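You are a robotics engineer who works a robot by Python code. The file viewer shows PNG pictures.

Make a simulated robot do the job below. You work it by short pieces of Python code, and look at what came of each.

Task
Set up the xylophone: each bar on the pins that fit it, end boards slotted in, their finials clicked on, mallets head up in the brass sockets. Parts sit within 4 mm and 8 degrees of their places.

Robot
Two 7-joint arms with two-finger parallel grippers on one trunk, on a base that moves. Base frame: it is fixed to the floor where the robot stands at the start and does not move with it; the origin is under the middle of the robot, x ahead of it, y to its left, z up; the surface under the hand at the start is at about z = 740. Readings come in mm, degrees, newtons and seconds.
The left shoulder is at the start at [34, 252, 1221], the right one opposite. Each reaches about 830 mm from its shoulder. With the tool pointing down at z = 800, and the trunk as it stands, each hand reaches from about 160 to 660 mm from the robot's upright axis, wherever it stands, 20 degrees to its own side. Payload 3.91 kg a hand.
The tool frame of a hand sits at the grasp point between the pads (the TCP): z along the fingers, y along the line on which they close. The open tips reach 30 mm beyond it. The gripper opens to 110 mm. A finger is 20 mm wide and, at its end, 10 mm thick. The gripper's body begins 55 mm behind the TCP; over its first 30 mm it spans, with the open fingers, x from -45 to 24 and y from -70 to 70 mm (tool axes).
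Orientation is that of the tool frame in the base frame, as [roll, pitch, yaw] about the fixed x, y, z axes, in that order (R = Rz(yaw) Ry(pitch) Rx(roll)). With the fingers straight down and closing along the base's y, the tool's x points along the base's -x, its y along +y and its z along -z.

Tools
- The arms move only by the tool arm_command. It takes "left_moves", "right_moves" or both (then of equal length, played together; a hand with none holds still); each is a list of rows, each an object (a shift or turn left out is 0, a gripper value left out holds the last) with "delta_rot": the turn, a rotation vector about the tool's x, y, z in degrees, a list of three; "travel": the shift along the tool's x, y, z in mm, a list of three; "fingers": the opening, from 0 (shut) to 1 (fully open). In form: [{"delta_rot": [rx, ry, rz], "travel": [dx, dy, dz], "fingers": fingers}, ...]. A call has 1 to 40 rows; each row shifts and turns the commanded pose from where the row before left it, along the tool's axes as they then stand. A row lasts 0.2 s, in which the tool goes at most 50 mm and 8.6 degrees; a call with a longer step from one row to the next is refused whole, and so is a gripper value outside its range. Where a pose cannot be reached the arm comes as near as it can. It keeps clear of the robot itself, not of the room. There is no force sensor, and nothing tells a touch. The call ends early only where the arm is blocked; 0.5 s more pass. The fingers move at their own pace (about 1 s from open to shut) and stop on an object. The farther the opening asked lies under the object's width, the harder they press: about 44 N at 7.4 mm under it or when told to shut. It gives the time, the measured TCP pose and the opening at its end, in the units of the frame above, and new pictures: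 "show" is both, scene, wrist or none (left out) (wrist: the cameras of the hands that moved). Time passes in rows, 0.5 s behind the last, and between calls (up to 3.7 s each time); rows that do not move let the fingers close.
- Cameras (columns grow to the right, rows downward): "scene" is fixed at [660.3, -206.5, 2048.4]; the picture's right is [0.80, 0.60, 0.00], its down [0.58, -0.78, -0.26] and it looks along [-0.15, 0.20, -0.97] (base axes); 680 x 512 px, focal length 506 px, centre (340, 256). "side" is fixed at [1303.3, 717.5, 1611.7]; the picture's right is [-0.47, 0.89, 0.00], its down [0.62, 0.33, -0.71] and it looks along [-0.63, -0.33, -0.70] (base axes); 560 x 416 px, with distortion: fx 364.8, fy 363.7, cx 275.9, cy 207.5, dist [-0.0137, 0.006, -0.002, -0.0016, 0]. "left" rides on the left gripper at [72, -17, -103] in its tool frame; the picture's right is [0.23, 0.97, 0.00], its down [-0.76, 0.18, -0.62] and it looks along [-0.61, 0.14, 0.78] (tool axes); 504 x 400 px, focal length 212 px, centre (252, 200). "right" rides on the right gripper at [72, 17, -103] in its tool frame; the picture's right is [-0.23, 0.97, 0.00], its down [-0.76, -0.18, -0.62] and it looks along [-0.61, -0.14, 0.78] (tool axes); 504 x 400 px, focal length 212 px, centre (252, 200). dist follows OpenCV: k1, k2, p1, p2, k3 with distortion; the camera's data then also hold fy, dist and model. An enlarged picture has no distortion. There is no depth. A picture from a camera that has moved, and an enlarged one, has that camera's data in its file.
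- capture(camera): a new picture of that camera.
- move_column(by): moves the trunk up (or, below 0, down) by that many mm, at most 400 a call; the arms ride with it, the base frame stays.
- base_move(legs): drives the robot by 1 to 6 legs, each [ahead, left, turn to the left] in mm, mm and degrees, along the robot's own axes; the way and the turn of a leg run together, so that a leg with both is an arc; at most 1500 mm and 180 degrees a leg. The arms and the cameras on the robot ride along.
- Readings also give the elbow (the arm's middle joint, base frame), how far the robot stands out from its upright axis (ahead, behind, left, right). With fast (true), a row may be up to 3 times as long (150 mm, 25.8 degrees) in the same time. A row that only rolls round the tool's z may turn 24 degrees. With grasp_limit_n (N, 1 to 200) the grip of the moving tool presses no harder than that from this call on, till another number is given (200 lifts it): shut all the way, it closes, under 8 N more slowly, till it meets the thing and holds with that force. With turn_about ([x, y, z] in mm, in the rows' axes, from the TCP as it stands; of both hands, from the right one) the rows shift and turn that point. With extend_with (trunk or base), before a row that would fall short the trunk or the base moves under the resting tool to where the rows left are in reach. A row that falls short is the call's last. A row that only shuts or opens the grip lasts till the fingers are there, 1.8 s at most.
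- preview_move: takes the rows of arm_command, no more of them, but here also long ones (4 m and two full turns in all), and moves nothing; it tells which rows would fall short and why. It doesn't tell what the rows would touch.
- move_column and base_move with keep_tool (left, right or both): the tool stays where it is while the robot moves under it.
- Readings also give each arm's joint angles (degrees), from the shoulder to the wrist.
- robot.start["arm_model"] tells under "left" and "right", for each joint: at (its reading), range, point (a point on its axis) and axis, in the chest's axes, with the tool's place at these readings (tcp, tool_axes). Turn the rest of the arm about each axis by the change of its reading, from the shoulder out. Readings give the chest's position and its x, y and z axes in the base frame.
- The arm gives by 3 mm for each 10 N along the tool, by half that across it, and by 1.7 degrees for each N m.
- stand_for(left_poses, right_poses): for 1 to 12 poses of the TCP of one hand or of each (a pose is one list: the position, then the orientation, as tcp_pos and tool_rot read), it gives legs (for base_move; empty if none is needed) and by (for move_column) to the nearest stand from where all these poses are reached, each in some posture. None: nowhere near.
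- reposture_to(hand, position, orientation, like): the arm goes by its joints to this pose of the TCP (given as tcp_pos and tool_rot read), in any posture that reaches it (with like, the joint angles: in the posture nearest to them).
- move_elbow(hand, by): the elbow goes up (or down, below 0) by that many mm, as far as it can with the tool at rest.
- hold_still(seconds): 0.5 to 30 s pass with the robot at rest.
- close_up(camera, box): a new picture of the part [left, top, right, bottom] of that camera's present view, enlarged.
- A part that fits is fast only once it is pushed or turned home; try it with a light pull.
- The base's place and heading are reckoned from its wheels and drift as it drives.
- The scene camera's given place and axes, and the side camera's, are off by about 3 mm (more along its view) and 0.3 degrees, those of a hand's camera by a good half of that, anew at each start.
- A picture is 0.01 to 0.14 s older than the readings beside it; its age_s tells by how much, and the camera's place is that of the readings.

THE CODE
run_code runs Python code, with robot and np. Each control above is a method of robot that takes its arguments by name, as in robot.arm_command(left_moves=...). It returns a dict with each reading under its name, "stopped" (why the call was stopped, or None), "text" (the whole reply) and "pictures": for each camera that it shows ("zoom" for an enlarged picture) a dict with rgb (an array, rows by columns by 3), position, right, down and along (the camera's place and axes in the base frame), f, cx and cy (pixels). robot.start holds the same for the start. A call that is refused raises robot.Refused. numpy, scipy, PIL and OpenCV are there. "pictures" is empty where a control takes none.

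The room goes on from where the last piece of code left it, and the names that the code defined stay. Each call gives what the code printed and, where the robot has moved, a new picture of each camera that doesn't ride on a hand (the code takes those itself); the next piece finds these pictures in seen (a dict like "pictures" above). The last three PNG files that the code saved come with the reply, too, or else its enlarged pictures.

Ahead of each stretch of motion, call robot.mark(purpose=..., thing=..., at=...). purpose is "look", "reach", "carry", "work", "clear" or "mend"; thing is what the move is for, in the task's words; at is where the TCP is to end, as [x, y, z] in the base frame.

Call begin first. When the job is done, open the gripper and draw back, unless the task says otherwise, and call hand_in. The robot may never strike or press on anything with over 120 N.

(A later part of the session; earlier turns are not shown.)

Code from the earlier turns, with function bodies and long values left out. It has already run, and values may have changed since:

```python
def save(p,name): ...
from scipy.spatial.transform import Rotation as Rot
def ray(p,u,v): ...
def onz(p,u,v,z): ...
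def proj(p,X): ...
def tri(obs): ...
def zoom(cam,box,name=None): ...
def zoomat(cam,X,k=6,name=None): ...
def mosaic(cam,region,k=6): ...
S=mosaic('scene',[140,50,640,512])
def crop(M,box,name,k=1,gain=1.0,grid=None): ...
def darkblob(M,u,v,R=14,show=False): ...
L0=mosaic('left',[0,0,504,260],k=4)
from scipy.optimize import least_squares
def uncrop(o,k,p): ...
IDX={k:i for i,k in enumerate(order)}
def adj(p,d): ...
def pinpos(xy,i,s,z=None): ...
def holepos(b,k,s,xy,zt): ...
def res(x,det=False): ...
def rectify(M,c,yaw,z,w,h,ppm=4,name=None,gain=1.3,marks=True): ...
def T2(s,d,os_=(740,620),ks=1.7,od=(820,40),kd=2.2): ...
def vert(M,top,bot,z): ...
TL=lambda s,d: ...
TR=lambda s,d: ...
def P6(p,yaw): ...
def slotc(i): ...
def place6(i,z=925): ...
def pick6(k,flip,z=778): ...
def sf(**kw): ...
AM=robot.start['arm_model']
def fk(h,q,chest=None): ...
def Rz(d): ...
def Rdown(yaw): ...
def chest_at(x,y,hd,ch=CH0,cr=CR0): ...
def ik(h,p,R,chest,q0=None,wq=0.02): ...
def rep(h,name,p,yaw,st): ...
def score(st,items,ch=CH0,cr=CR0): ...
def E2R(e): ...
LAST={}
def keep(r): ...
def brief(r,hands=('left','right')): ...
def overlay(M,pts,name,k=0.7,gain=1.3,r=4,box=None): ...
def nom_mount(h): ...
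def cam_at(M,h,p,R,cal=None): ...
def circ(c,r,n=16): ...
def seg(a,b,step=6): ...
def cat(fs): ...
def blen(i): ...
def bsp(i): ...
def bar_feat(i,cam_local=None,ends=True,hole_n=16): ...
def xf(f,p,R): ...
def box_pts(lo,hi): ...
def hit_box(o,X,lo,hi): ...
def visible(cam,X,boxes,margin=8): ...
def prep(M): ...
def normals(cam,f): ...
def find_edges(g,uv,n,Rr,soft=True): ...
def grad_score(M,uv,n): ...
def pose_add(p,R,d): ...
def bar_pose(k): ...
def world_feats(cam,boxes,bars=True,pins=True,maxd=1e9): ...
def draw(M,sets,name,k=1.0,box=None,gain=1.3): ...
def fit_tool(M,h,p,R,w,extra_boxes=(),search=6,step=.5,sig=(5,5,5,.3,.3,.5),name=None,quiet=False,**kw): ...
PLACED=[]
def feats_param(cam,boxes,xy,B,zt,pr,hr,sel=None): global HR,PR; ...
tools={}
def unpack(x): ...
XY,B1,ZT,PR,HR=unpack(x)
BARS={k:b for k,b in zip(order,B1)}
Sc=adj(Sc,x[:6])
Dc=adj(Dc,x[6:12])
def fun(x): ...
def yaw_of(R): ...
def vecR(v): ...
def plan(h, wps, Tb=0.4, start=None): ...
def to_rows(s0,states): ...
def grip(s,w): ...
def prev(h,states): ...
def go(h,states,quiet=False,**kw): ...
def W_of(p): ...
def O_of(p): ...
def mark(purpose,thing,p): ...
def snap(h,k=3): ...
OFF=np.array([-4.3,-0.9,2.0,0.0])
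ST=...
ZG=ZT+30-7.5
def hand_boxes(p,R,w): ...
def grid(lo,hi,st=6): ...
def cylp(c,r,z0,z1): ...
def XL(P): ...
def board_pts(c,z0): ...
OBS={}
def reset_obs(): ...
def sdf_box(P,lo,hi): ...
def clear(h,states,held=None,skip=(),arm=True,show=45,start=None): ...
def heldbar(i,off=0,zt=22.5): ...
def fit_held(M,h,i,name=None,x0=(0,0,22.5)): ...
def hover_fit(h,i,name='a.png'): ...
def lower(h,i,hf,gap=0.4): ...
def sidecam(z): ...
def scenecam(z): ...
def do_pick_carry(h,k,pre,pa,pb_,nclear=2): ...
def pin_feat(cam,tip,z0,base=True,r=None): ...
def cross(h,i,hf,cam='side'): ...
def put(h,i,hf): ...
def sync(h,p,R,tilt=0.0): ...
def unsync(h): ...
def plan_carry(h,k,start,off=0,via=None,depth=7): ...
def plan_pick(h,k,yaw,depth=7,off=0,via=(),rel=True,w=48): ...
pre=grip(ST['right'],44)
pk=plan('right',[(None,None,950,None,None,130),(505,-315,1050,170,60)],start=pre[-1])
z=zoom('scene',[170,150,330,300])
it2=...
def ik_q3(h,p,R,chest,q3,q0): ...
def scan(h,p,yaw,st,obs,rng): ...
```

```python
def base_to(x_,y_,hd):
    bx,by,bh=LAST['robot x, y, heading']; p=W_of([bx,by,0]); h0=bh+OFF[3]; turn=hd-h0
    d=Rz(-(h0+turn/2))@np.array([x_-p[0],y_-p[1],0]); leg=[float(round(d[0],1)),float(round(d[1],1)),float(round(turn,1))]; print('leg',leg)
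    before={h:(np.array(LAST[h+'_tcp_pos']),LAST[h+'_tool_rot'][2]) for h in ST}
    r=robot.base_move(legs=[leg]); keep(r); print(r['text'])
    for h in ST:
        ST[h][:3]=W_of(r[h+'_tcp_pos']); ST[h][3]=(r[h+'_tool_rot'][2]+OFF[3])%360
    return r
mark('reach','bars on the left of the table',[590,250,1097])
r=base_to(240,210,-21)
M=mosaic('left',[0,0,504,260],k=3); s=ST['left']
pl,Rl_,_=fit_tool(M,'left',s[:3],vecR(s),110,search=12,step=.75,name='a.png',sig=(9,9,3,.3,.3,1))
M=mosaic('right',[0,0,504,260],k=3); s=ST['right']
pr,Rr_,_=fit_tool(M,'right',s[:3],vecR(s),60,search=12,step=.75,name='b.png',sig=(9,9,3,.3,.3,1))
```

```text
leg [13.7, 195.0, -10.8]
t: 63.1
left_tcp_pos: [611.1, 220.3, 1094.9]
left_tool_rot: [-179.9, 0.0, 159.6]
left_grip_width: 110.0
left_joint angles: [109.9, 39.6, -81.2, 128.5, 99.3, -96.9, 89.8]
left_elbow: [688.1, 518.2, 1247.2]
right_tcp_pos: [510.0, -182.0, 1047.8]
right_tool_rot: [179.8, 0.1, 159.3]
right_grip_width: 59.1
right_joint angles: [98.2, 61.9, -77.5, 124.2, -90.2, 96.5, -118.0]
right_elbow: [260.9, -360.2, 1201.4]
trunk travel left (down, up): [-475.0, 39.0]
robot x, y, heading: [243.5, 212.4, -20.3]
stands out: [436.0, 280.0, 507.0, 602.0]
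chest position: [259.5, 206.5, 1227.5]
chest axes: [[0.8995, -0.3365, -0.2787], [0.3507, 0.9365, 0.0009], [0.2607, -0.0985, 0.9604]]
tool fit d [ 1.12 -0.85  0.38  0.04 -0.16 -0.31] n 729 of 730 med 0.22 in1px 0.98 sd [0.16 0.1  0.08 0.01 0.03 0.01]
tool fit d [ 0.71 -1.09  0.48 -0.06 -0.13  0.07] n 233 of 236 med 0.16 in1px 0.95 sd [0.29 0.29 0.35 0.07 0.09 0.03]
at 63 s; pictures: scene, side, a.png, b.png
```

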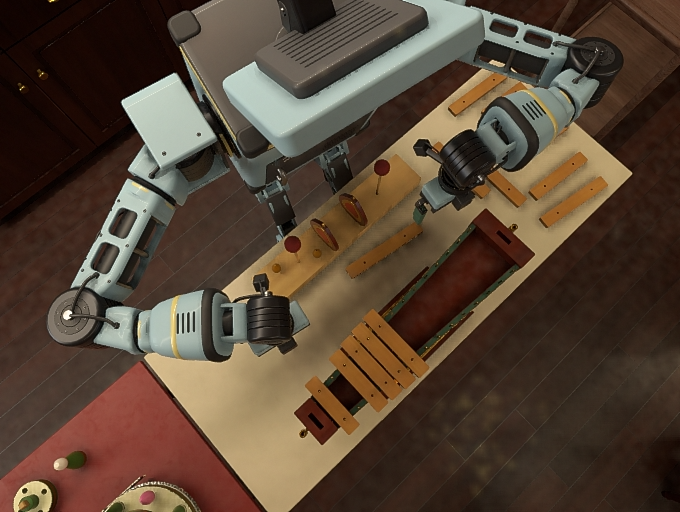

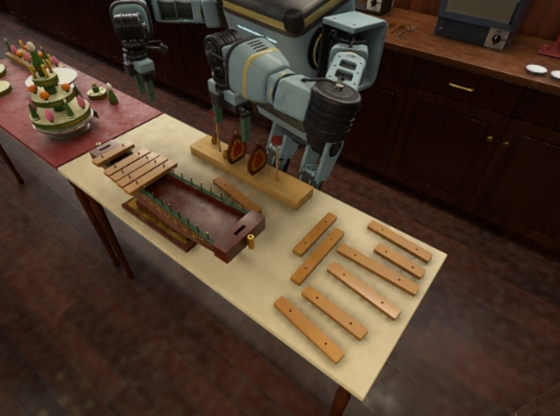

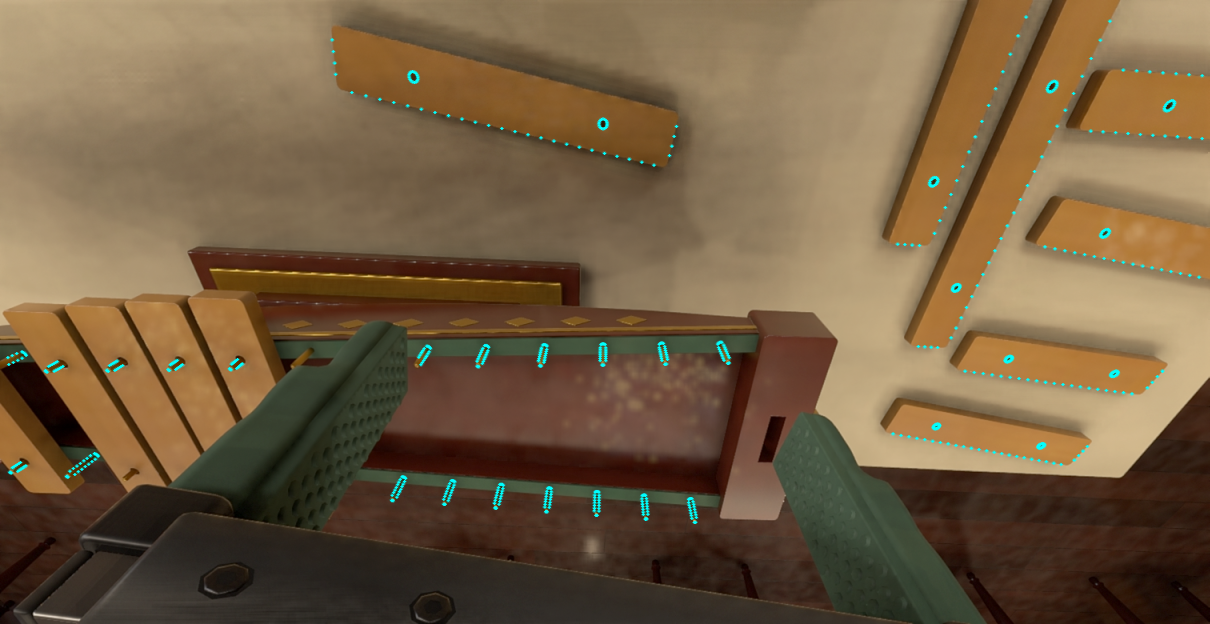

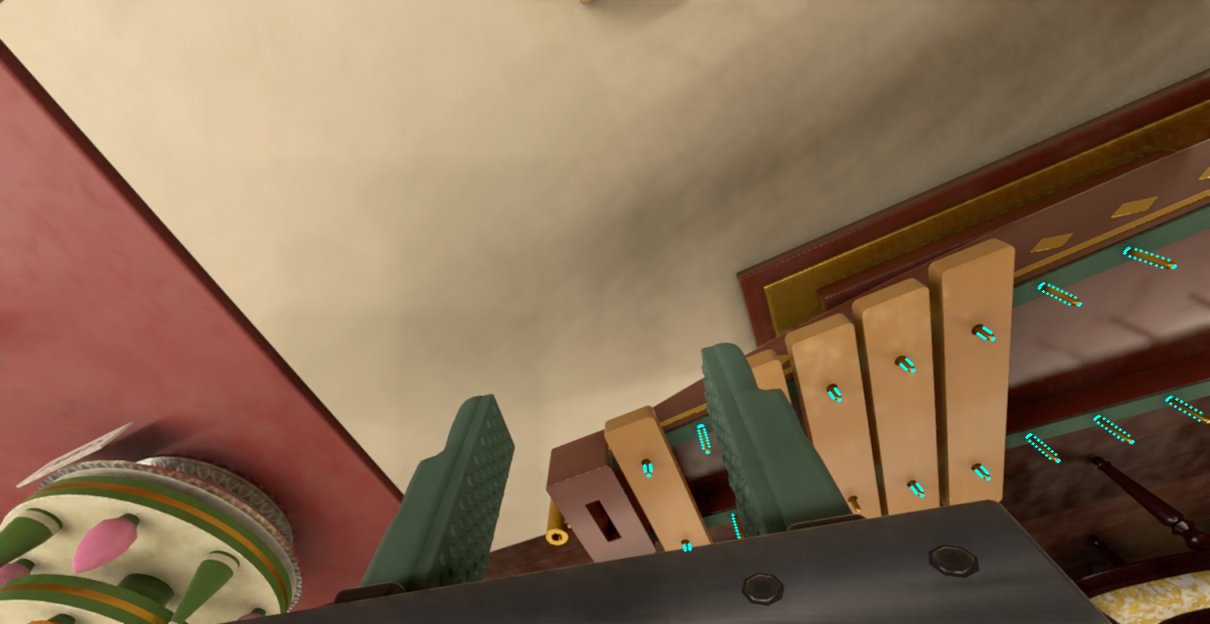

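```python
OFF[:3]+=[0.9,-1.0,0.2]
ST['left'][:3]=pl; ST['left'][3]=yaw_of(Rl_)%360; ST['right'][:3]=pr; ST['right'][3]=yaw_of(Rr_)%360
CUM={'right':np.zeros(4),'left':np.zeros(4)}; BASEOFF={'right':np.zeros(4),'left':np.zeros(4)}
b=BARS['I']
pl_=plan('left',[(b[0]+14,b[1]-2,940,b[2],48),(b[0]+2,b[1],ZG+90,b[2]),(b[0],b[1],ZG+55,None,None,110)])
clear('left',np.vstack([pl_,pl_[-1]-[0,0,55,0,0,0,0]]),skip=['barI'],show=70)
r=prev('left',pl_)
```

```text
clear(17 rows): boardL/bod 2@17; boardL/wri 26@17; rack/fin 29@17; boardL/fin 31@17; rack/tip 36@17; boardL/tip 38@16; body/bod 51@17; rack/bod 53@17; malL/arm 54@17; boardR/wri 56@17; malL/bod 57@14.5; pins/bod 58@15; body/wri 60@17; malL/wri 61@17; boardR/bod 63@17; pins/wri 67@17; body/fin 68@17; boardL/cam 69@17
preview 16 every row is in reach
at 63 s; pictures: scene, side
```

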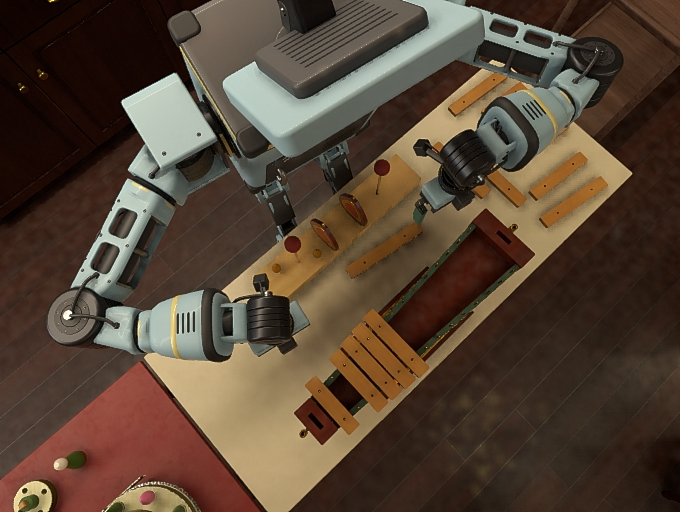

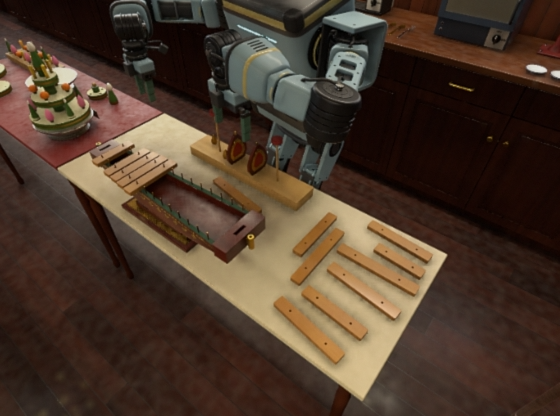

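```python
c0=cam_at(snap('right'),'right',np.zeros(3),np.eye(3)); print('rail corners',[onz(c0,u/.8,v/.8,-55).round(1) for u,v in((215,625),(992,500))])
mark('reach','bar',[b[0],b[1],ZG]); r=go('left',pl_)
M=snap('left'); s=ST['left']
p1,R1_,info=fit_tool(M,'left',s[:3],vecR(s),s[6],search=4,name='a.png',sig=(5,5,5,.15,.15,.5))
z=zoom('side',[190,80,350,230]);crop(z,[0,0,560,416],'b.png',1.8,1.4);
```

```text
rail corners [array([ 22.6, -55. , -55. ]), array([ 22.2,  54.6, -55. ])]
t 66.7 stopped None left state [540.9 160.6 833.   71.    0.    0.   48. ] read-cmd [-0.3 -0.   1. ] [0.1  0.28 0.31] w 48.1 q [85.1, 22.9, -106.6, 117.8, 60.7, -78.4, 12.5] elbow [677.8, 432.2, 1097.9]
tool fit d [-0.2  -0.89  1.06 -0.02  0.    0.09] n 79 of 79 med 0.35 in1px 0.94 sd [0.12 0.16 0.24 0.08 0.07 0.04]
at 67 s; pictures: scene, side, a.png, b.png
```

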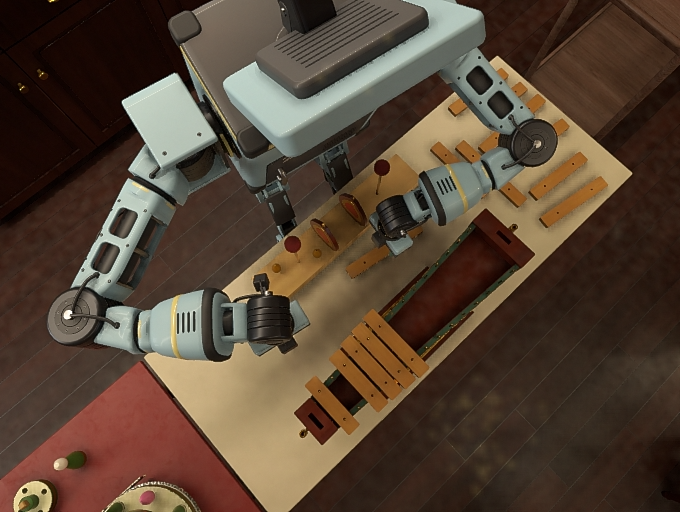

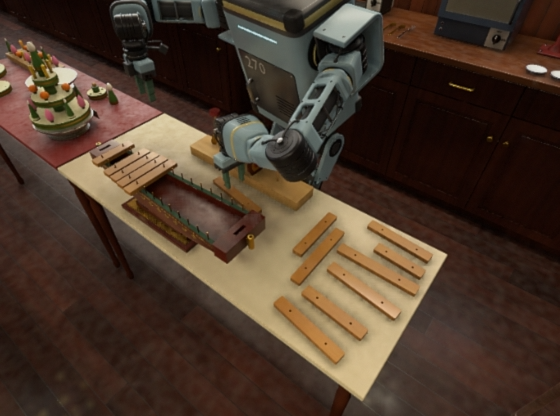

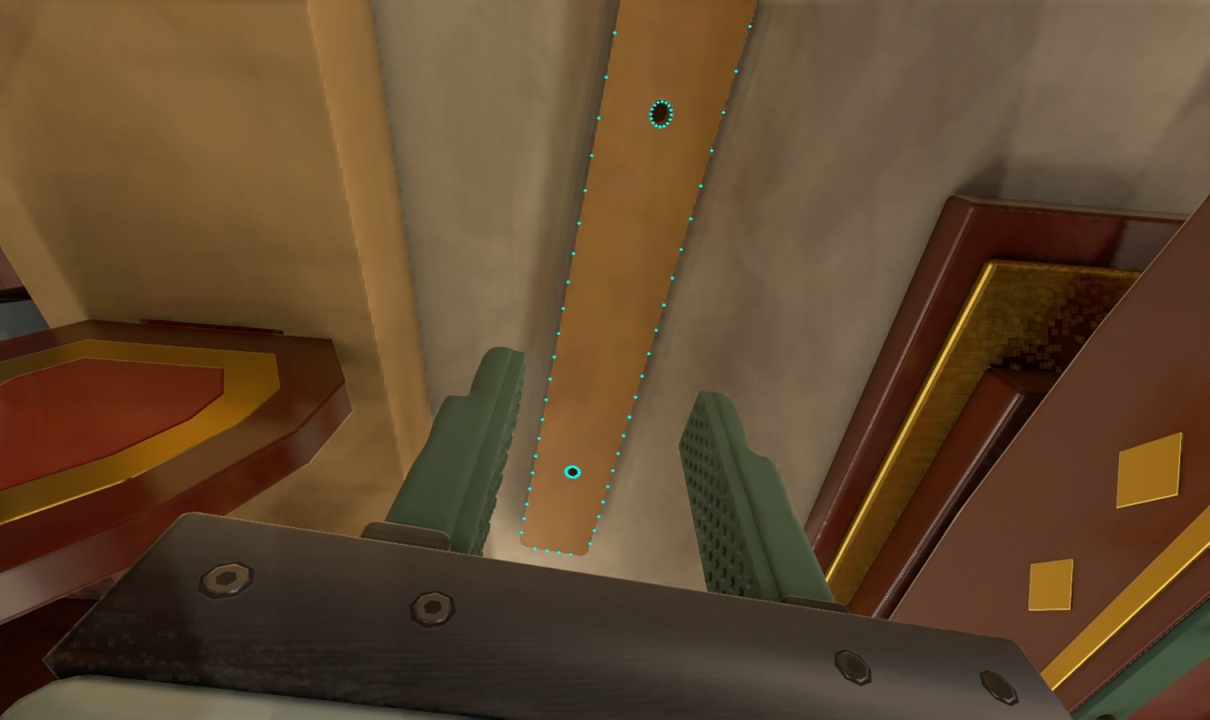

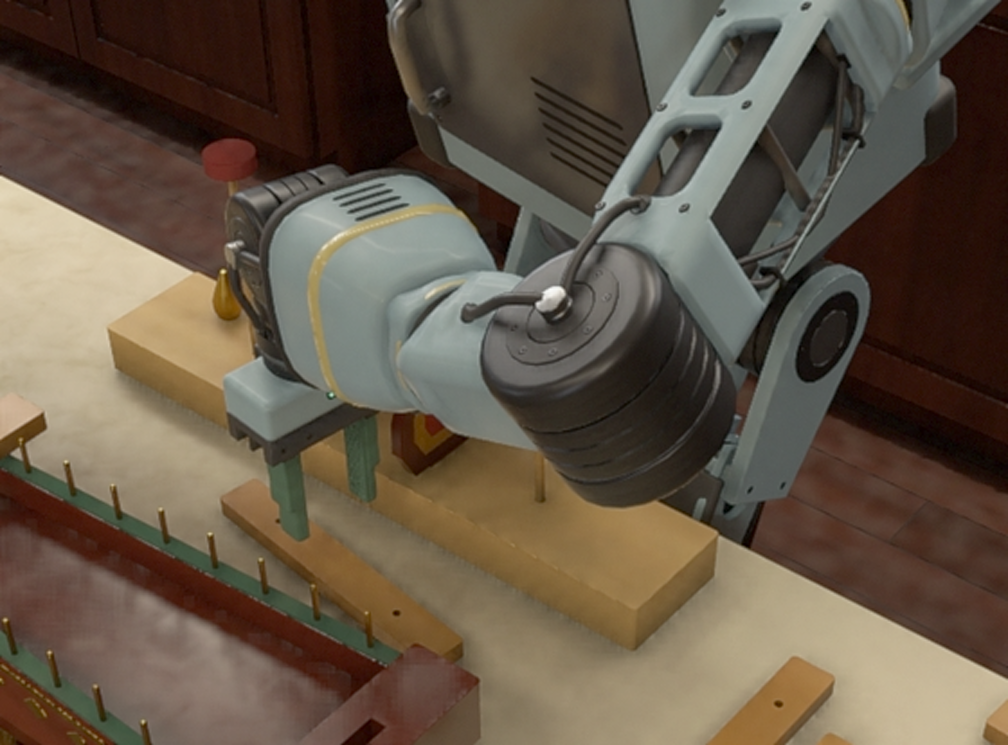

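```python
sync('left',p1,R1_); BASEOFF['left']=CUM['left']*np.array([.5,.5,.7,.5])
a=plan('left',[(b[0],b[1],ZT+30-7.5,b[2],None,90)]); pa=np.vstack([a,a[-1:],grip(a[-1],0)])
pb_=plan_carry('left','I',pa[-1],via=[(b[0]+10,b[1],945,b[2]+3),(b[0]+60,b[1]+10,968,b[2]+28)])
res=clear('left',pb_,heldbar(11),skip=['barI'],start=pa[-1])
assert min(v[0] for k,v in res.items() if k[1]=='hel' and k[0]!='pins')>15
hf=do_pick_carry('left','I',pa[:0],pa,pb_); cross('left',11,hf)
```

```text
clear(20 rows): boardL/bod 2@0; pins/hel 6@20; boardL/wri 26@0; body/hel 33@20; rack/fin 35@0; rack/hel 36@0; boardL/fin 38@0; pins/tip 41@14.5; boardR/hel 41@2.5; rack/tip 43@0
t 69.4 stopped None left state [540.9 160.6 778.   71.    0.    0.    0. ] read-cmd [0.4 3.  0.6] [0.1  0.28 0.31] w 33.8 q [80.3, 21.7, -110.3, 110.7, 55.6, -73.1, 10.5] elbow [663.1, 426.2, 1070.3]
t 73.9 stopped None left state [743.6 195.9 936.  170.1   0.    0.    0. ] read-cmd [ 2.6  0.8 -0.1] [-0.06  0.21  0.2 ] w 33.8 q [92.6, 36.0, -88.4, 99.1, 78.3, -85.4, 74.3] elbow [685.8, 498.7, 1153.3]
held fit d [-0.93 -0.12  0.06  0.09  0.19  0.1 ] n 82 of 89 med 0.23 in1px 0.80 sd [0.1  0.05 0.16 0.34 0.14 0.05]
tool fit d [ 0.73 -1.25 -2.07 -0.23 -0.15 -0.35] n 162 of 178 med 0.65 in1px 0.66 sd [0.11 0.11 0.27 0.09 0.1  0.02]
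hole bottoms minus pin tips (along bar, across, up): [[1.94, -0.88, 4.37], [1.93, -1.9, 4.38]]
side sees the bar off by (right, down) mm [ 0.17 -0.74] n 28
at 74 s; pictures: scene, side, a.png
```

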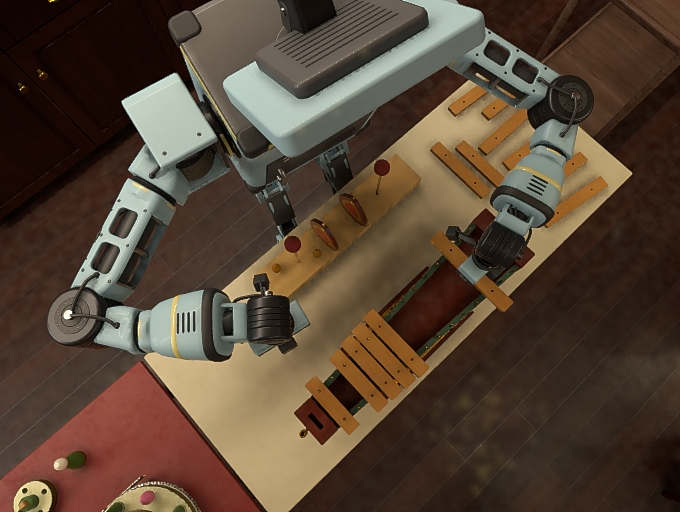

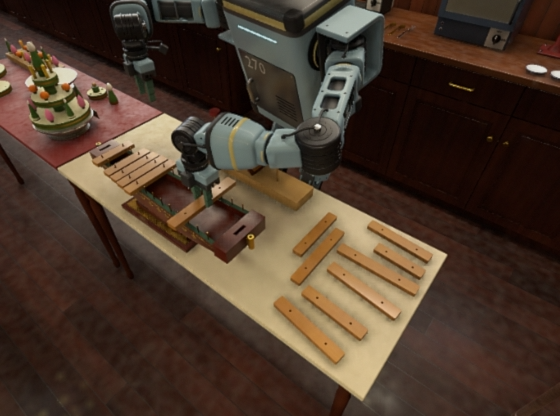

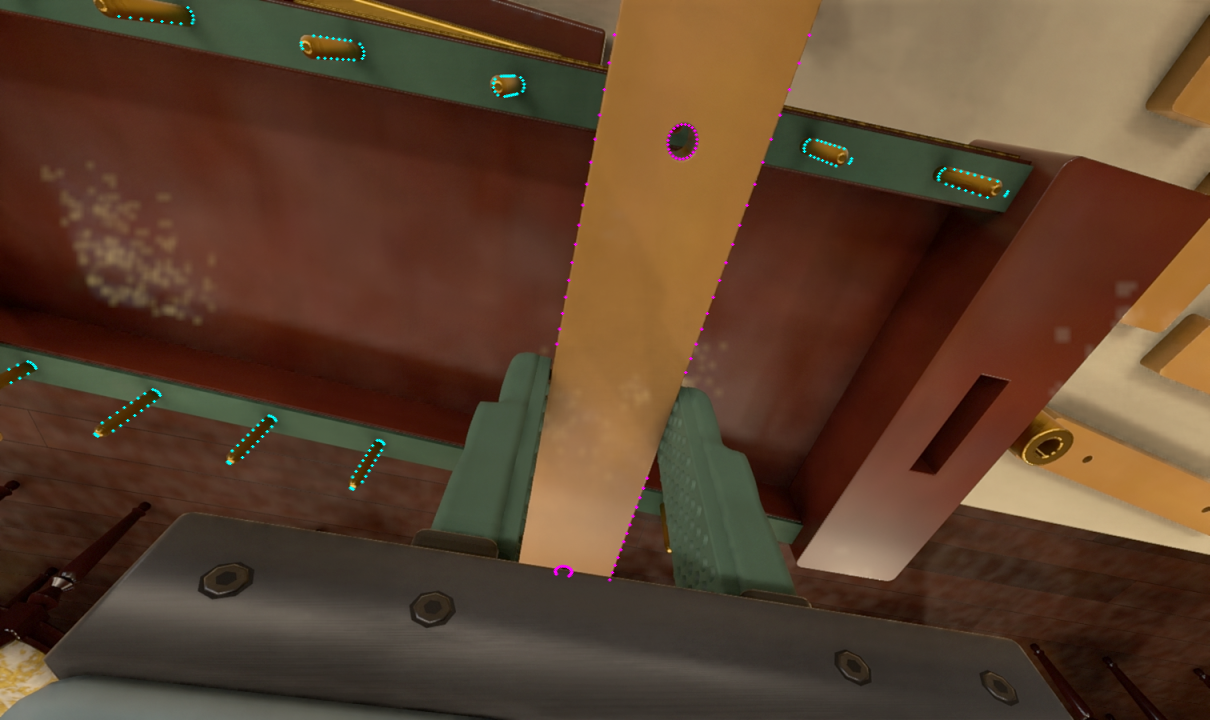

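```python
src5=r'''
def fit_tool(M,h,p,R,w,extra_boxes=(),search=6,step=.5,sig=(5,5,5,.3,.3,.5),name=None,quiet=False,starts=5,**kw):
    g=prep(M); boxes=lambda p,R:hand_boxes(p,R,w)+[(p+R@a,R@B,lo,hi) for a,B,lo,hi in extra_boxes]
    cam=cam_at(M,h,p,R); f=world_feats(cam,boxes(p,R),**kw); cands=[np.zeros(6)]
    if search:
        al=[]
        for dw in(-.4,0,.4):
            c2=cam_at(M,h,*pose_add(p,R,np.r_[0,0,0,0,0,dw])); uv,n=normals(c2,f)
            for dz in np.arange(-3,3.1,1.):
                for dx in np.arange(-search,search+.01,step):
                    dy=np.arange(-search,search+.01,step); off=np.c_[dy*0+dx,dy,dy*0+dz]
                    sc=grad_score(M,proj(c2,f[0][None]-off[:,None]),n[None]); j=sc.argmax(); al.append((sc[j],np.r_[off[j],0,0,dw]))
        al.sort(key=lambda a:-a[0])
        for sc,d in al:
            if all(np.linalg.norm(d[:3]-c[:3])>1.3 for c in cands[1:]): cands.append(d)
            if len(cands)>starts: break
    out=[]
    for d in cands:
        for Rr in(9,7,5,4,3,3,2.5):
            p1,R1_=pose_add(p,R,d); cam=cam_at(M,h,p1,R1_); f=world_feats(cam,boxes(p1,R1_),**kw); uv,n=normals(cam,f)
            e,ok=find_edges(g,uv,n,Rr*min(1,.6 if M['f']>700 else 1) if Rr>4 else Rr); X=f[0][ok];e=e[ok];n=n[ok]
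            fun=lambda x:np.r_[((proj(cam_at(M,h,*pose_add(p,R,x)),X)-e)*n).sum(1),2*x/np.array(sig)]
            s=least_squares(fun,d,loss='soft_l1',f_scale=.6); d=s.x
        r=fun(d)[:-6]; cam=cam_at(M,h,*pose_add(p,R,d)); out.append((grad_score(M,*normals(cam,f)),d,r,len(ok),s.jac,f[0],X,e,n))
    out.sort(key=lambda a:-a[0]); sc,d,r,no,J,al,X,e,n=out[0]; p1,R1_=pose_add(p,R,d)
    if not quiet: print('tool fit d',d.round(2),'n',len(r),'of',no,'med %.2f'%np.median(np.abs(r)),'in1px %.2f'%np.mean(np.abs(r)<1),'sd',np.sqrt(np.diag(np.linalg.inv(J.T@J))).round(2),'scores',[round(float(o[0]),1) for o in out])
    if name: draw(M,[(proj(cam_at(M,h,p1,R1_),al),(0,255,255))],name,0.8)
    return p1,R1_,dict(X=X,e=e,n=n,all=al,q=np.mean(np.abs(r)<1))
'''
open('lib5.py','w').write(src5); exec(src5)
hf=hover_fit('left',11); cross('left',11,hf); cross('left',11,hf,'scene')
```

```text
held fit d [-0.93 -0.12  0.06  0.09  0.2   0.1 ] n 82 of 89 med 0.23 in1px 0.80 sd [0.1  0.05 0.16 0.34 0.14 0.05]
tool fit d [ 0.9  -1.02 -0.7   0.04  0.03 -0.47] n 178 of 178 med 0.48 in1px 0.79 sd [0.09 0.09 0.1  0.05 0.07 0.02] scores [11.4, 11.4, 11.4, 11.4, 11.4, 9.5]
hole bottoms minus pin tips (along bar, across, up): [[1.93, -0.33, 6.0], [1.92, -1.63, 5.47]]
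side sees the bar off by (right, down) mm [0.21 0.07] n 31
scene hidden
at 74 s; pictures: a.png
```

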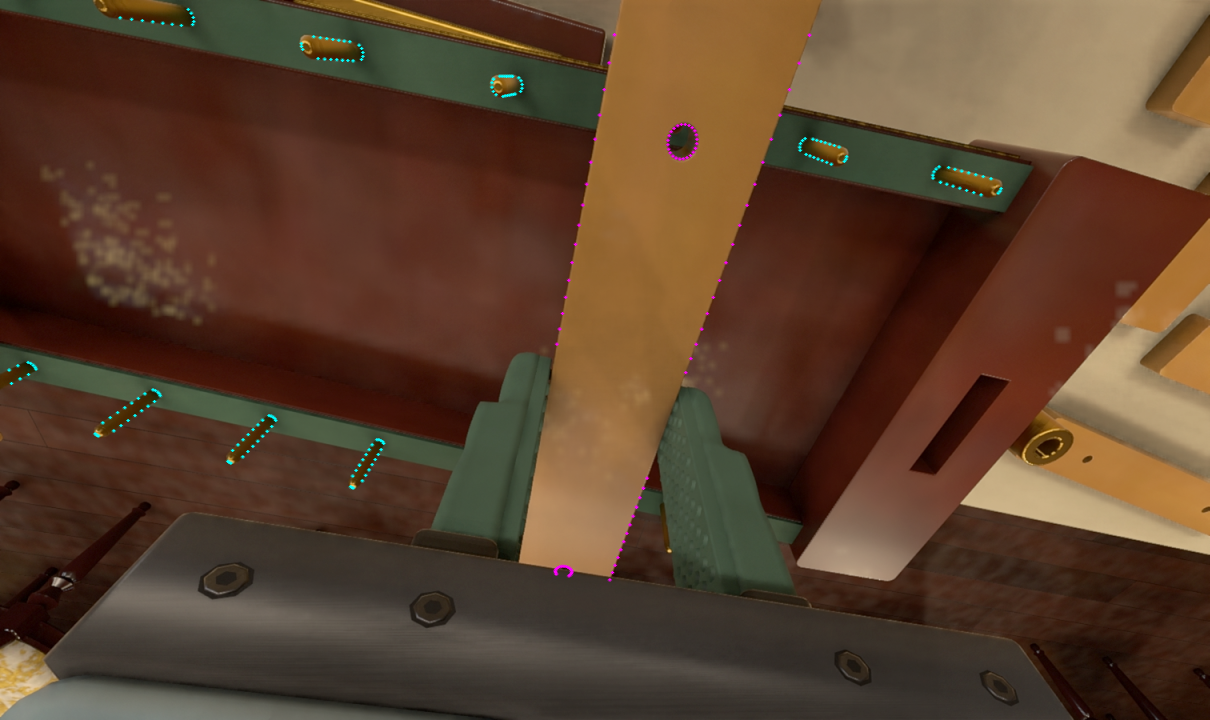

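```python
BASEOFF['left']=np.array([0.3,-1.0,0.6,-0.25])
ok=put('left',11,hf); unsync('left')
def plans_left(k,yaw,via_p,via_c,depth=7,w=48):
    pre,pa=plan_pick('left',k,yaw,via=via_p,depth=depth,w=w)
    r1=clear('left',pa,skip=['bar'+k],start=pre[-1],show=35)
    pb_=plan_carry('left',k,pa[-1],via=via_c,depth=depth)
    r2=clear('left',pb_,heldbar(IDX[k]),skip=['bar'+k],start=pa[-1],show=35)
    r=robot.preview_move(left_moves=to_rows(ST['left'],np.vstack([pre,pa[:-2]]))); print(r['text'])
    sub=np.vstack([pa[1:-2:3],pa[-1:],pb_[1::2],pb_[-1:]]); r=robot.preview_move(left_moves=to_rows(ST['left'],sub)); print(r['text'])
    return pre,pa,pb_
b=BARS['H']
pre,pa,pb_=plans_left('H',180+b[2],[(b[0]+30,b[1]-50,945,180+b[2])],[(b[0]+12,b[1]-25,955,180+b[2])],w=46)
```

```text
correct [-1.73  1.3 ] yaw 0.57 down 31.7 left to slide 0.4
t 75.4 stopped None left state [742.7 196.1 903.6 170.2   0.    0.    0. ] read-cmd [-0.5  2.5 -0.3] [-0.31 -0.05  0.41] w 33.8 q [90.5, 35.9, -90.6, 98.3, 75.8, -81.9, 74.6] elbow [683.7, 499.0, 1140.8]
held fit d [-0.13 -0.    0.08 -0.06  0.2   0.07] n 82 of 86 med 0.27 in1px 0.79 sd [0.1  0.05 0.16 0.31 0.14 0.05]
slip in the fingers [-0.13 -0.    0.08] [-0.14  0.01 -0.03]
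tool fit d [-0.96  0.89  2.26 -0.11 -0.07  0.2 ] n 167 of 167 med 0.41 in1px 0.77 sd [0.04 0.06 0.09 0.05 0.06 0.02] scores [11.0, 11.0, 11.0, 10.9, 10.9, 10.9]
clear(18 rows): set11/tip 4@0; barG/tip 5@15; barG/fin 18@16; set11/fin 19@0; pins/tip 22@5
clear(19 rows): pins/hel 6@19; barG/tip 11@1; barG/fin 18@0; barG/hel 21@1; body/hel 33@19
every row is in reach
left hand would fall short: row 9, 10 (row 9: joint 4 at its end (1 is at the shoulder); short by 48.0 mm and 0.0 degrees; another posture of the arm reaches the last pose; with extend_with the robot looks for a place from which the rows are in reach)
at 75 s; pictures: scene, side, b.png
```

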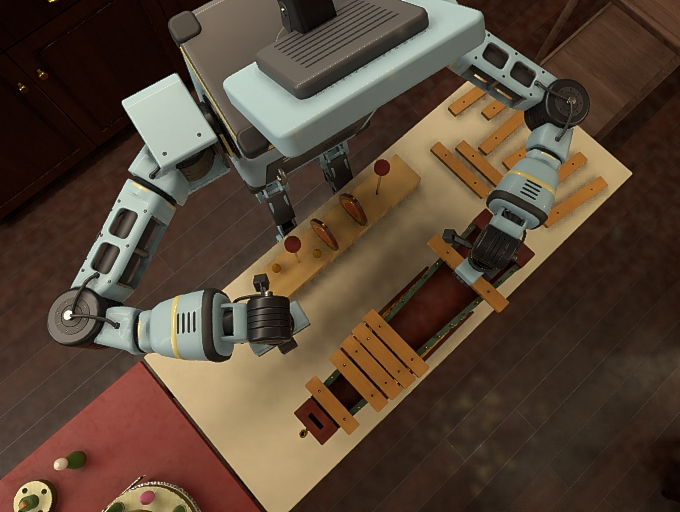

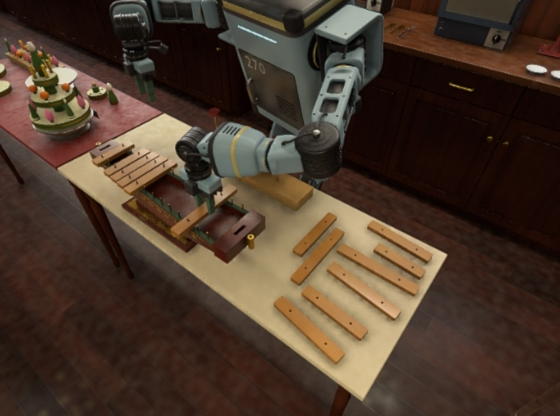

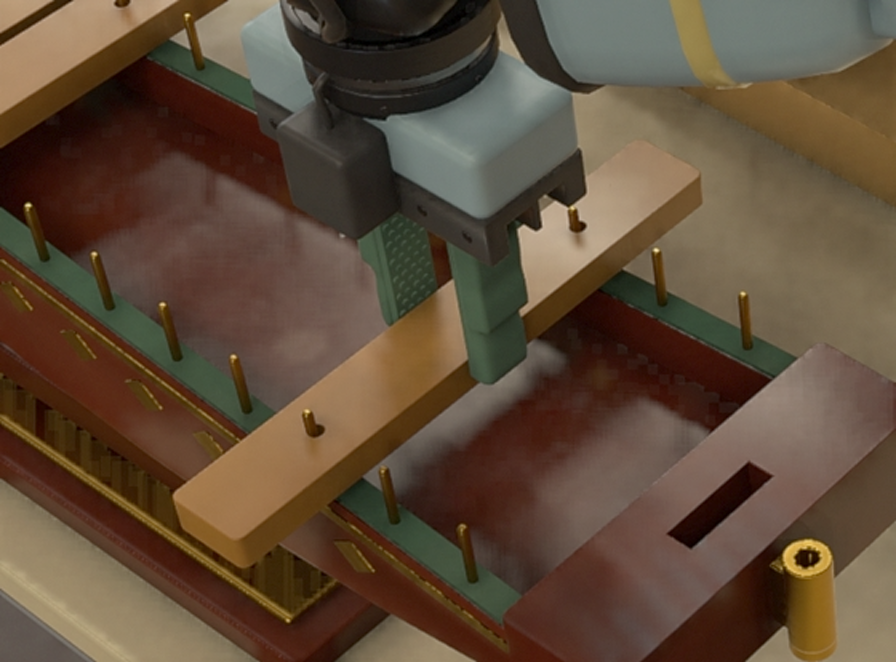

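```python
INS={'left':[np.array([-0.26,-1.0,2.6,-0.18])],'right':[np.array([0.73,-0.5,1.9,0.])]}
def lower(h,i,hf,gap=0.4):
    E=hf['E']; s=ST[h]; sync(h,hf['p'],hf['R'])
    dl=0.5*(np.mean(INS[h][-3:],0)-CUM[h]); dl=np.clip(dl,-.6,.6); dl[3]=np.clip(dl[3],-.15,.15)
    e=Rz(XY[2])@np.r_[E[:,:2].mean(0),0]; e[:2]+=dl[:2]; dy=-np.degrees((E[1,1]-E[0,1])/bsp(i))-dl[3]
    zb=XY[3]+E[:,2].min(); dz=zb-(XY[7]+gap)
    lim=-1e9
    if (i-1 in PLACED) or (i+1 in PLACED): lim=XY[7]+14+1.2
    elif i in(0,13): lim=875.6+1.2
    dz=min(dz,s[2]-30-lim)
    print('hover dev',CUM[h].round(2),'correct',(-e[:2]).round(2),'yaw %.2f'%dy,'down %.1f'%dz,'left to slide %.1f'%(zb-dz-XY[7]))
    a=s.copy(); a[:2]-=e[:2]; a[3]+=dy; a[2]-=max(0,min(2.5,E[:,2].min()-3))
    return np.vstack([a,plan(h,[(None,None,s[2]-dz,None,None,45)],Tb=.2,start=a)])
def put(h,i,hf):
    st=lower(h,i,hf); mark('carry','bar',st[-1]); go(h,st)
    M=snap(h); pb,Rb,uvb=fit_held(M,h,i,x0=hf['pb'])
    dp=pb-hf['pb']; dr=np.degrees(Rot.from_matrix(Rb@hf['Rb'].T).as_rotvec()); print('slip in the fingers',dp.round(2),dr.round(2))
    s=ST[h]; p1,R1_,_=fit_tool(M,h,s[:3],vecR(s),34,extra_boxes=[(pb,Rb,[-blen(i)/2-3,-18.5,-15],[blen(i)/2+3,18.5,1])],search=2,bars=False,maxd=330,starts=2)
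    INS[h].append(CUM[h]+np.r_[p1-s[:3],np.degrees(Rot.from_matrix(R1_@vecR(s).T).as_rotvec())[2]]); print('insert dev',INS[h][-1].round(2))
    z=zoomat('side',np.r_[slotc(i)[:2],880],5); crop(z,[0,0,560,416],'b.png',1.6,1.3)
    ok=abs(dp[2])<1.5 and abs(dr[1])<1.2
    if ok: PLACED.append(i)
    return ok
BASEOFF['left']=np.array([0.1,-1.0,1.0,-0.2]); unsync('left')
pre,pa,pb_=plans_left('H',180+b[2],[(b[0]+75,b[1]-45,945,180+b[2])],[(b[0]+70,b[1]-22,950,180+b[2])],w=46)
```

```text
clear(18 rows): set11/tip 4@0; barG/tip 5@15; barG/fin 18@16; set11/fin 19@0; pins/tip 22@5.5
clear(19 rows): pins/hel 6@19; barG/tip 11@1; barG/fin 18@0; barG/hel 21@1; pins/tip 32@10.5; body/hel 33@19
every row is in reach
every row is in reach
at 75 s; pictures: scene, side
```

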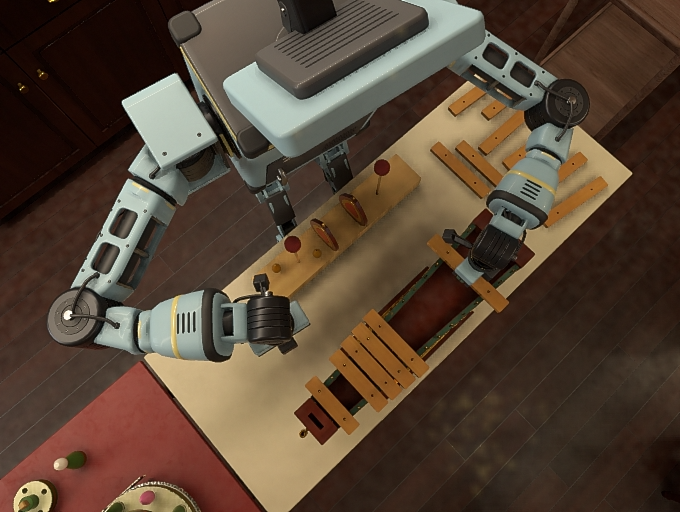

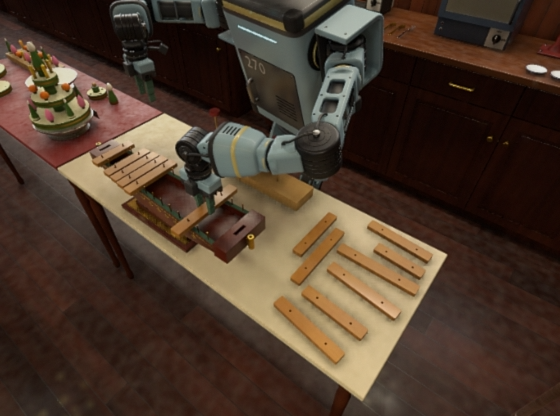

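```python
hf=do_pick_carry('left','H',pre,pa,pb_); cross('left',7,hf)
```

```text
t 80.6 stopped None left state [574.6 475.3 778.5 169.3   0.    0.    0. ] read-cmd [-0.8  2.9 -0.3] [-0.   -0.    0.34] w 33.4 q [69.5, 79.8, -109.1, 128.5, 43.4, -54.9, 75.5] elbow [538.8, 716.9, 1161.7]
t 84.9 stopped None left state [716.1  38.2 936.  170.1   0.    0.    0. ] read-cmd [0.7 4.4 1.9] [-0.02 -0.1   0.2 ] w 33.4 q [93.7, 9.7, -88.5, 77.1, 78.0, -86.6, 78.2] elbow [683.2, 346.8, 1147.7]
held fit d [-1.   -0.13 -0.43  0.12  0.24 -0.1 ] n 94 of 95 med 0.19 in1px 0.81 sd [0.14 0.04 0.16 0.38 0.14 0.05]
tool fit d [-0.09  1.04  0.66 -0.07 -0.25 -0.1 ] n 236 of 236 med 0.34 in1px 0.80 sd [0.06 0.07 0.07 0.04 0.06 0.01] scores [11.3, 11.3, 11.3, 11.2, 11.2, 11.2]
hole bottoms minus pin tips (along bar, across, up): [[0.84, 0.83, 7.58], [0.84, 0.84, 7.61]]
side sees the bar off by (right, down) mm [0.17 0.08] n 46
at 85 s; pictures: scene, side, a.png
```

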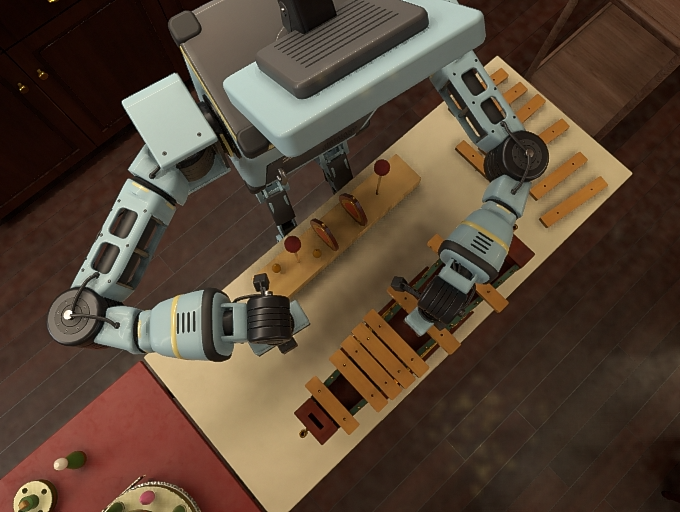

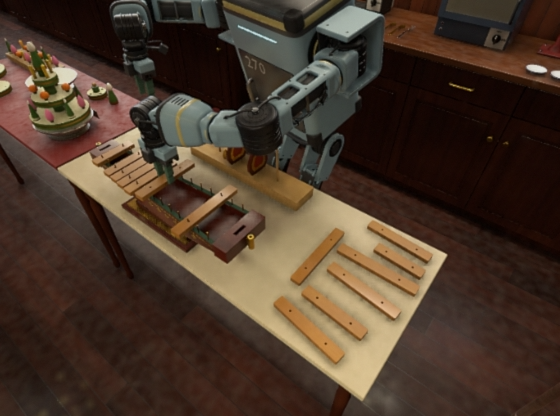

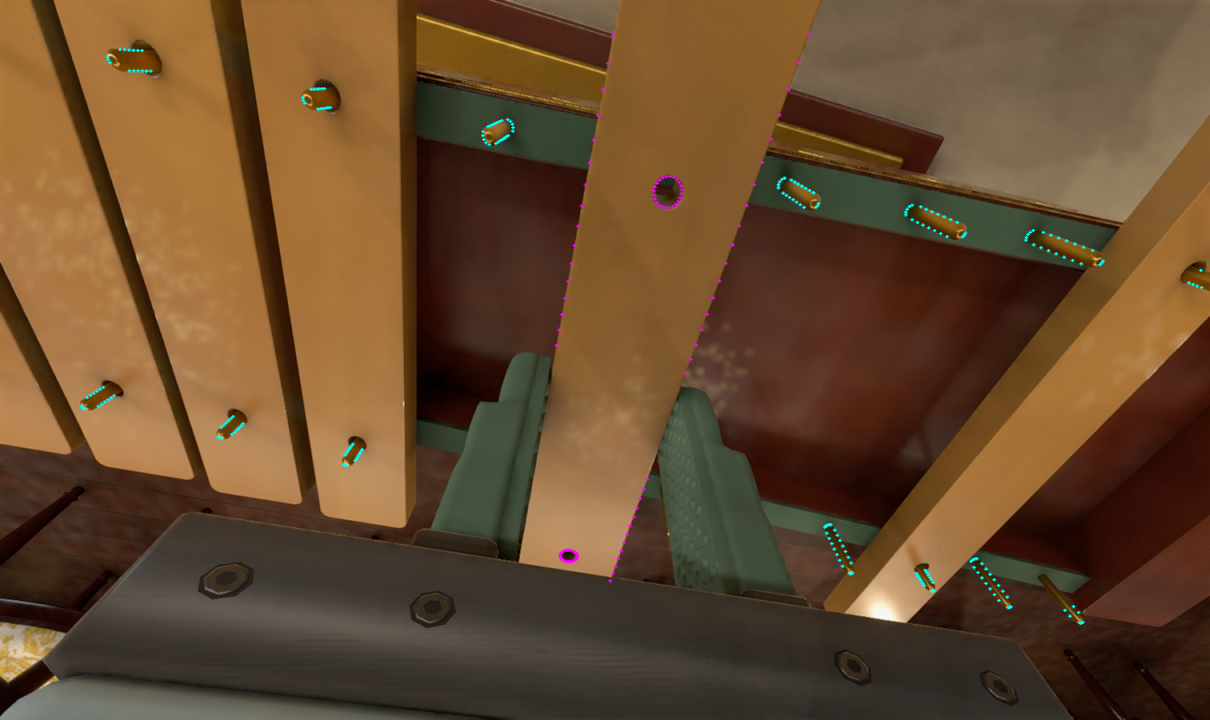

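```python
OFF[1]-=2.3
ok=put('left',7,hf); unsync('left')
cL=cam_at(L0,'left',*tools['L0'][2:]); print('trolley caster',onz(cL,1240/.7,432/.7,30), 'scene leg rays',[onz(Sc,1075/.45,10/.45,zz).round() for zz in(200,400,600,800)])
b=BARS['F']
pre,pa,pb_=plans_left('F',180+b[2],[(b[0]-25,b[1]-130,945,180+b[2]-12)],[(b[0]-15,b[1]-50,955,180+b[2]-10)])
```

```text
hover dev [ 0.01  0.04  1.66 -0.3 ] correct [-0.83 -0.16] yaw -0.06 down 33.8 left to slide 0.4
t 86.4 stopped None left state [715.1  39.1 902.8 169.9   0.    0.    0. ] read-cmd [ 2.5 -1.1  2. ] [-0.12 -0.08  0.37] w 33.4 q [90.6, 9.1, -89.6, 74.7, 75.5, -83.8, 77.1] elbow [673.5, 345.0, 1129.3]
held fit d [ 0.25 -0.05 -0.08 -0.06  0.12 -0.07] n 94 of 96 med 0.34 in1px 0.88 sd [0.08 0.05 0.16 0.32 0.14 0.05]
slip in the fingers [ 0.25 -0.05 -0.08] [-0.18 -0.12  0.03]
tool fit d [ 1.1   0.13  0.59 -0.18 -0.25  0.11] n 197 of 199 med 0.54 in1px 0.72 sd [0.04 0.05 0.08 0.04 0.06 0.01] scores [11.2, 11.1, 11.1]
insert dev [ 1.11  0.17  2.25 -0.19]
trolley caster [ 572.   1357.47   30.  ] scene leg rays [array([ 510., 1411.,  200.]), array([ 526., 1236.,  400.]), array([ 543., 1061.,  600.]), array([559., 887., 800.])]
clear(23 rows): set7/tip 5@0; set7/fin 17@0; pins/tip 23@9; set5/fin 29@0; barE/fin 29@21; barE/tip 30@21; set5/tip 31@0; set11/tip 35@6
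clear(19 rows): pins/hel 6@19; body/hel 33@19
every row is in reach
every row is in reach
at 86 s; pictures: scene, side, b.png
```

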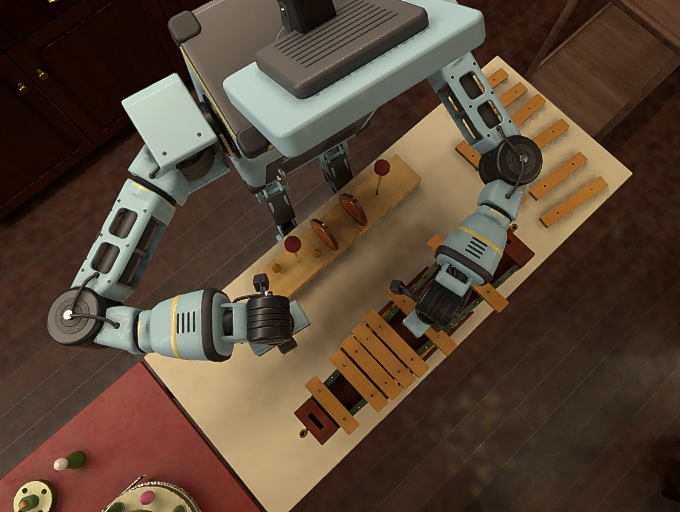

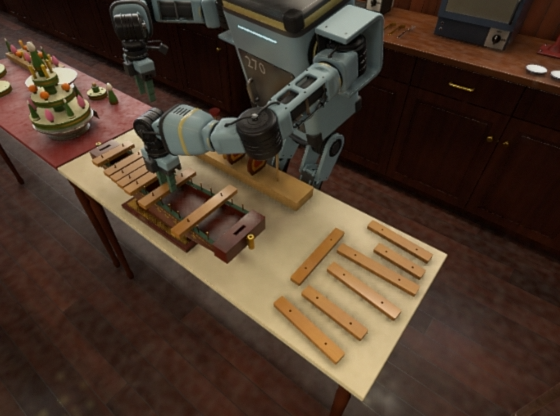

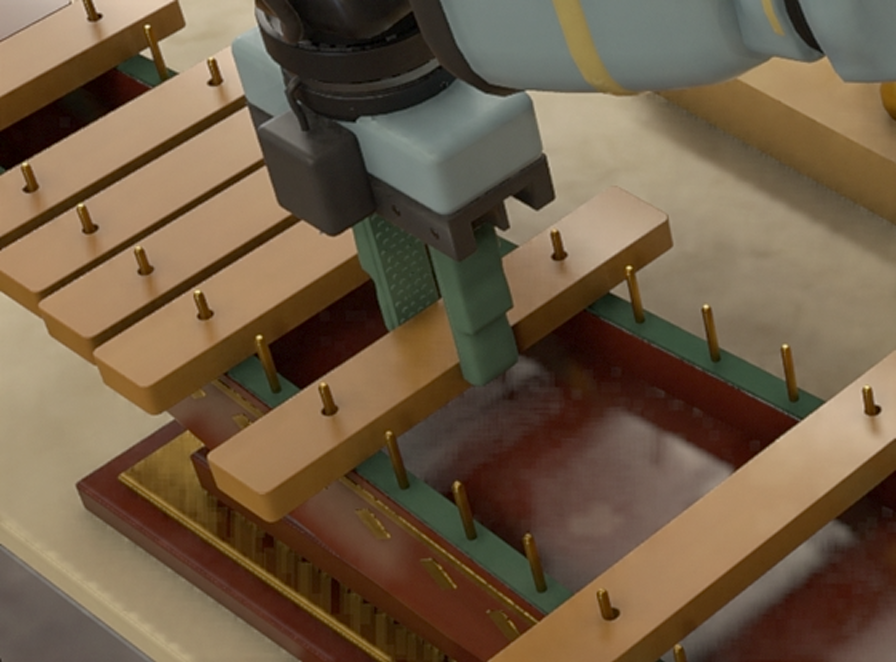

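```python
hf=do_pick_carry('left','F',pre,pa,pb_); cross('left',9,hf)
```

```text
t 92.5 stopped None left state [877.3 583.4 778.5 251.1   0.    0.    0. ] read-cmd [-1.9  1.9  1.4] [-0.25  0.19  0.3 ] w 33.7 q [71.9, 60.1, -83.4, 56.6, 89.0, -61.4, 87.7] elbow [611.2, 636.8, 1114.5]
t 96.6 stopped None left state [729.8 117.  936.  170.1   0.    0.    0. ] read-cmd [ 2.8 -0.3  0.4] [0.12 0.08 0.6 ] w 33.7 q [92.7, 23.1, -87.7, 89.8, 77.5, -87.1, 78.0] elbow [694.8, 426.0, 1148.2]
held fit d [ 1.54 -0.13  0.94  0.23 -0.   -0.1 ] n 95 of 95 med 0.22 in1px 0.83 sd [0.11 0.04 0.17 0.56 0.15 0.04]
tool fit d [ 1.86  0.58  1.24  0.2  -0.22  0.42] n 228 of 228 med 0.43 in1px 0.82 sd [0.06 0.07 0.06 0.04 0.05 0.01] scores [11.4, 11.4, 11.4, 11.4, 11.4, 6.1]
hole bottoms minus pin tips (along bar, across, up): [[0.32, 0.29, 6.6], [0.31, 1.4, 6.99]]
side sees the bar off by (right, down) mm [0.08 0.15] n 45
at 97 s; pictures: scene, side, a.png
```

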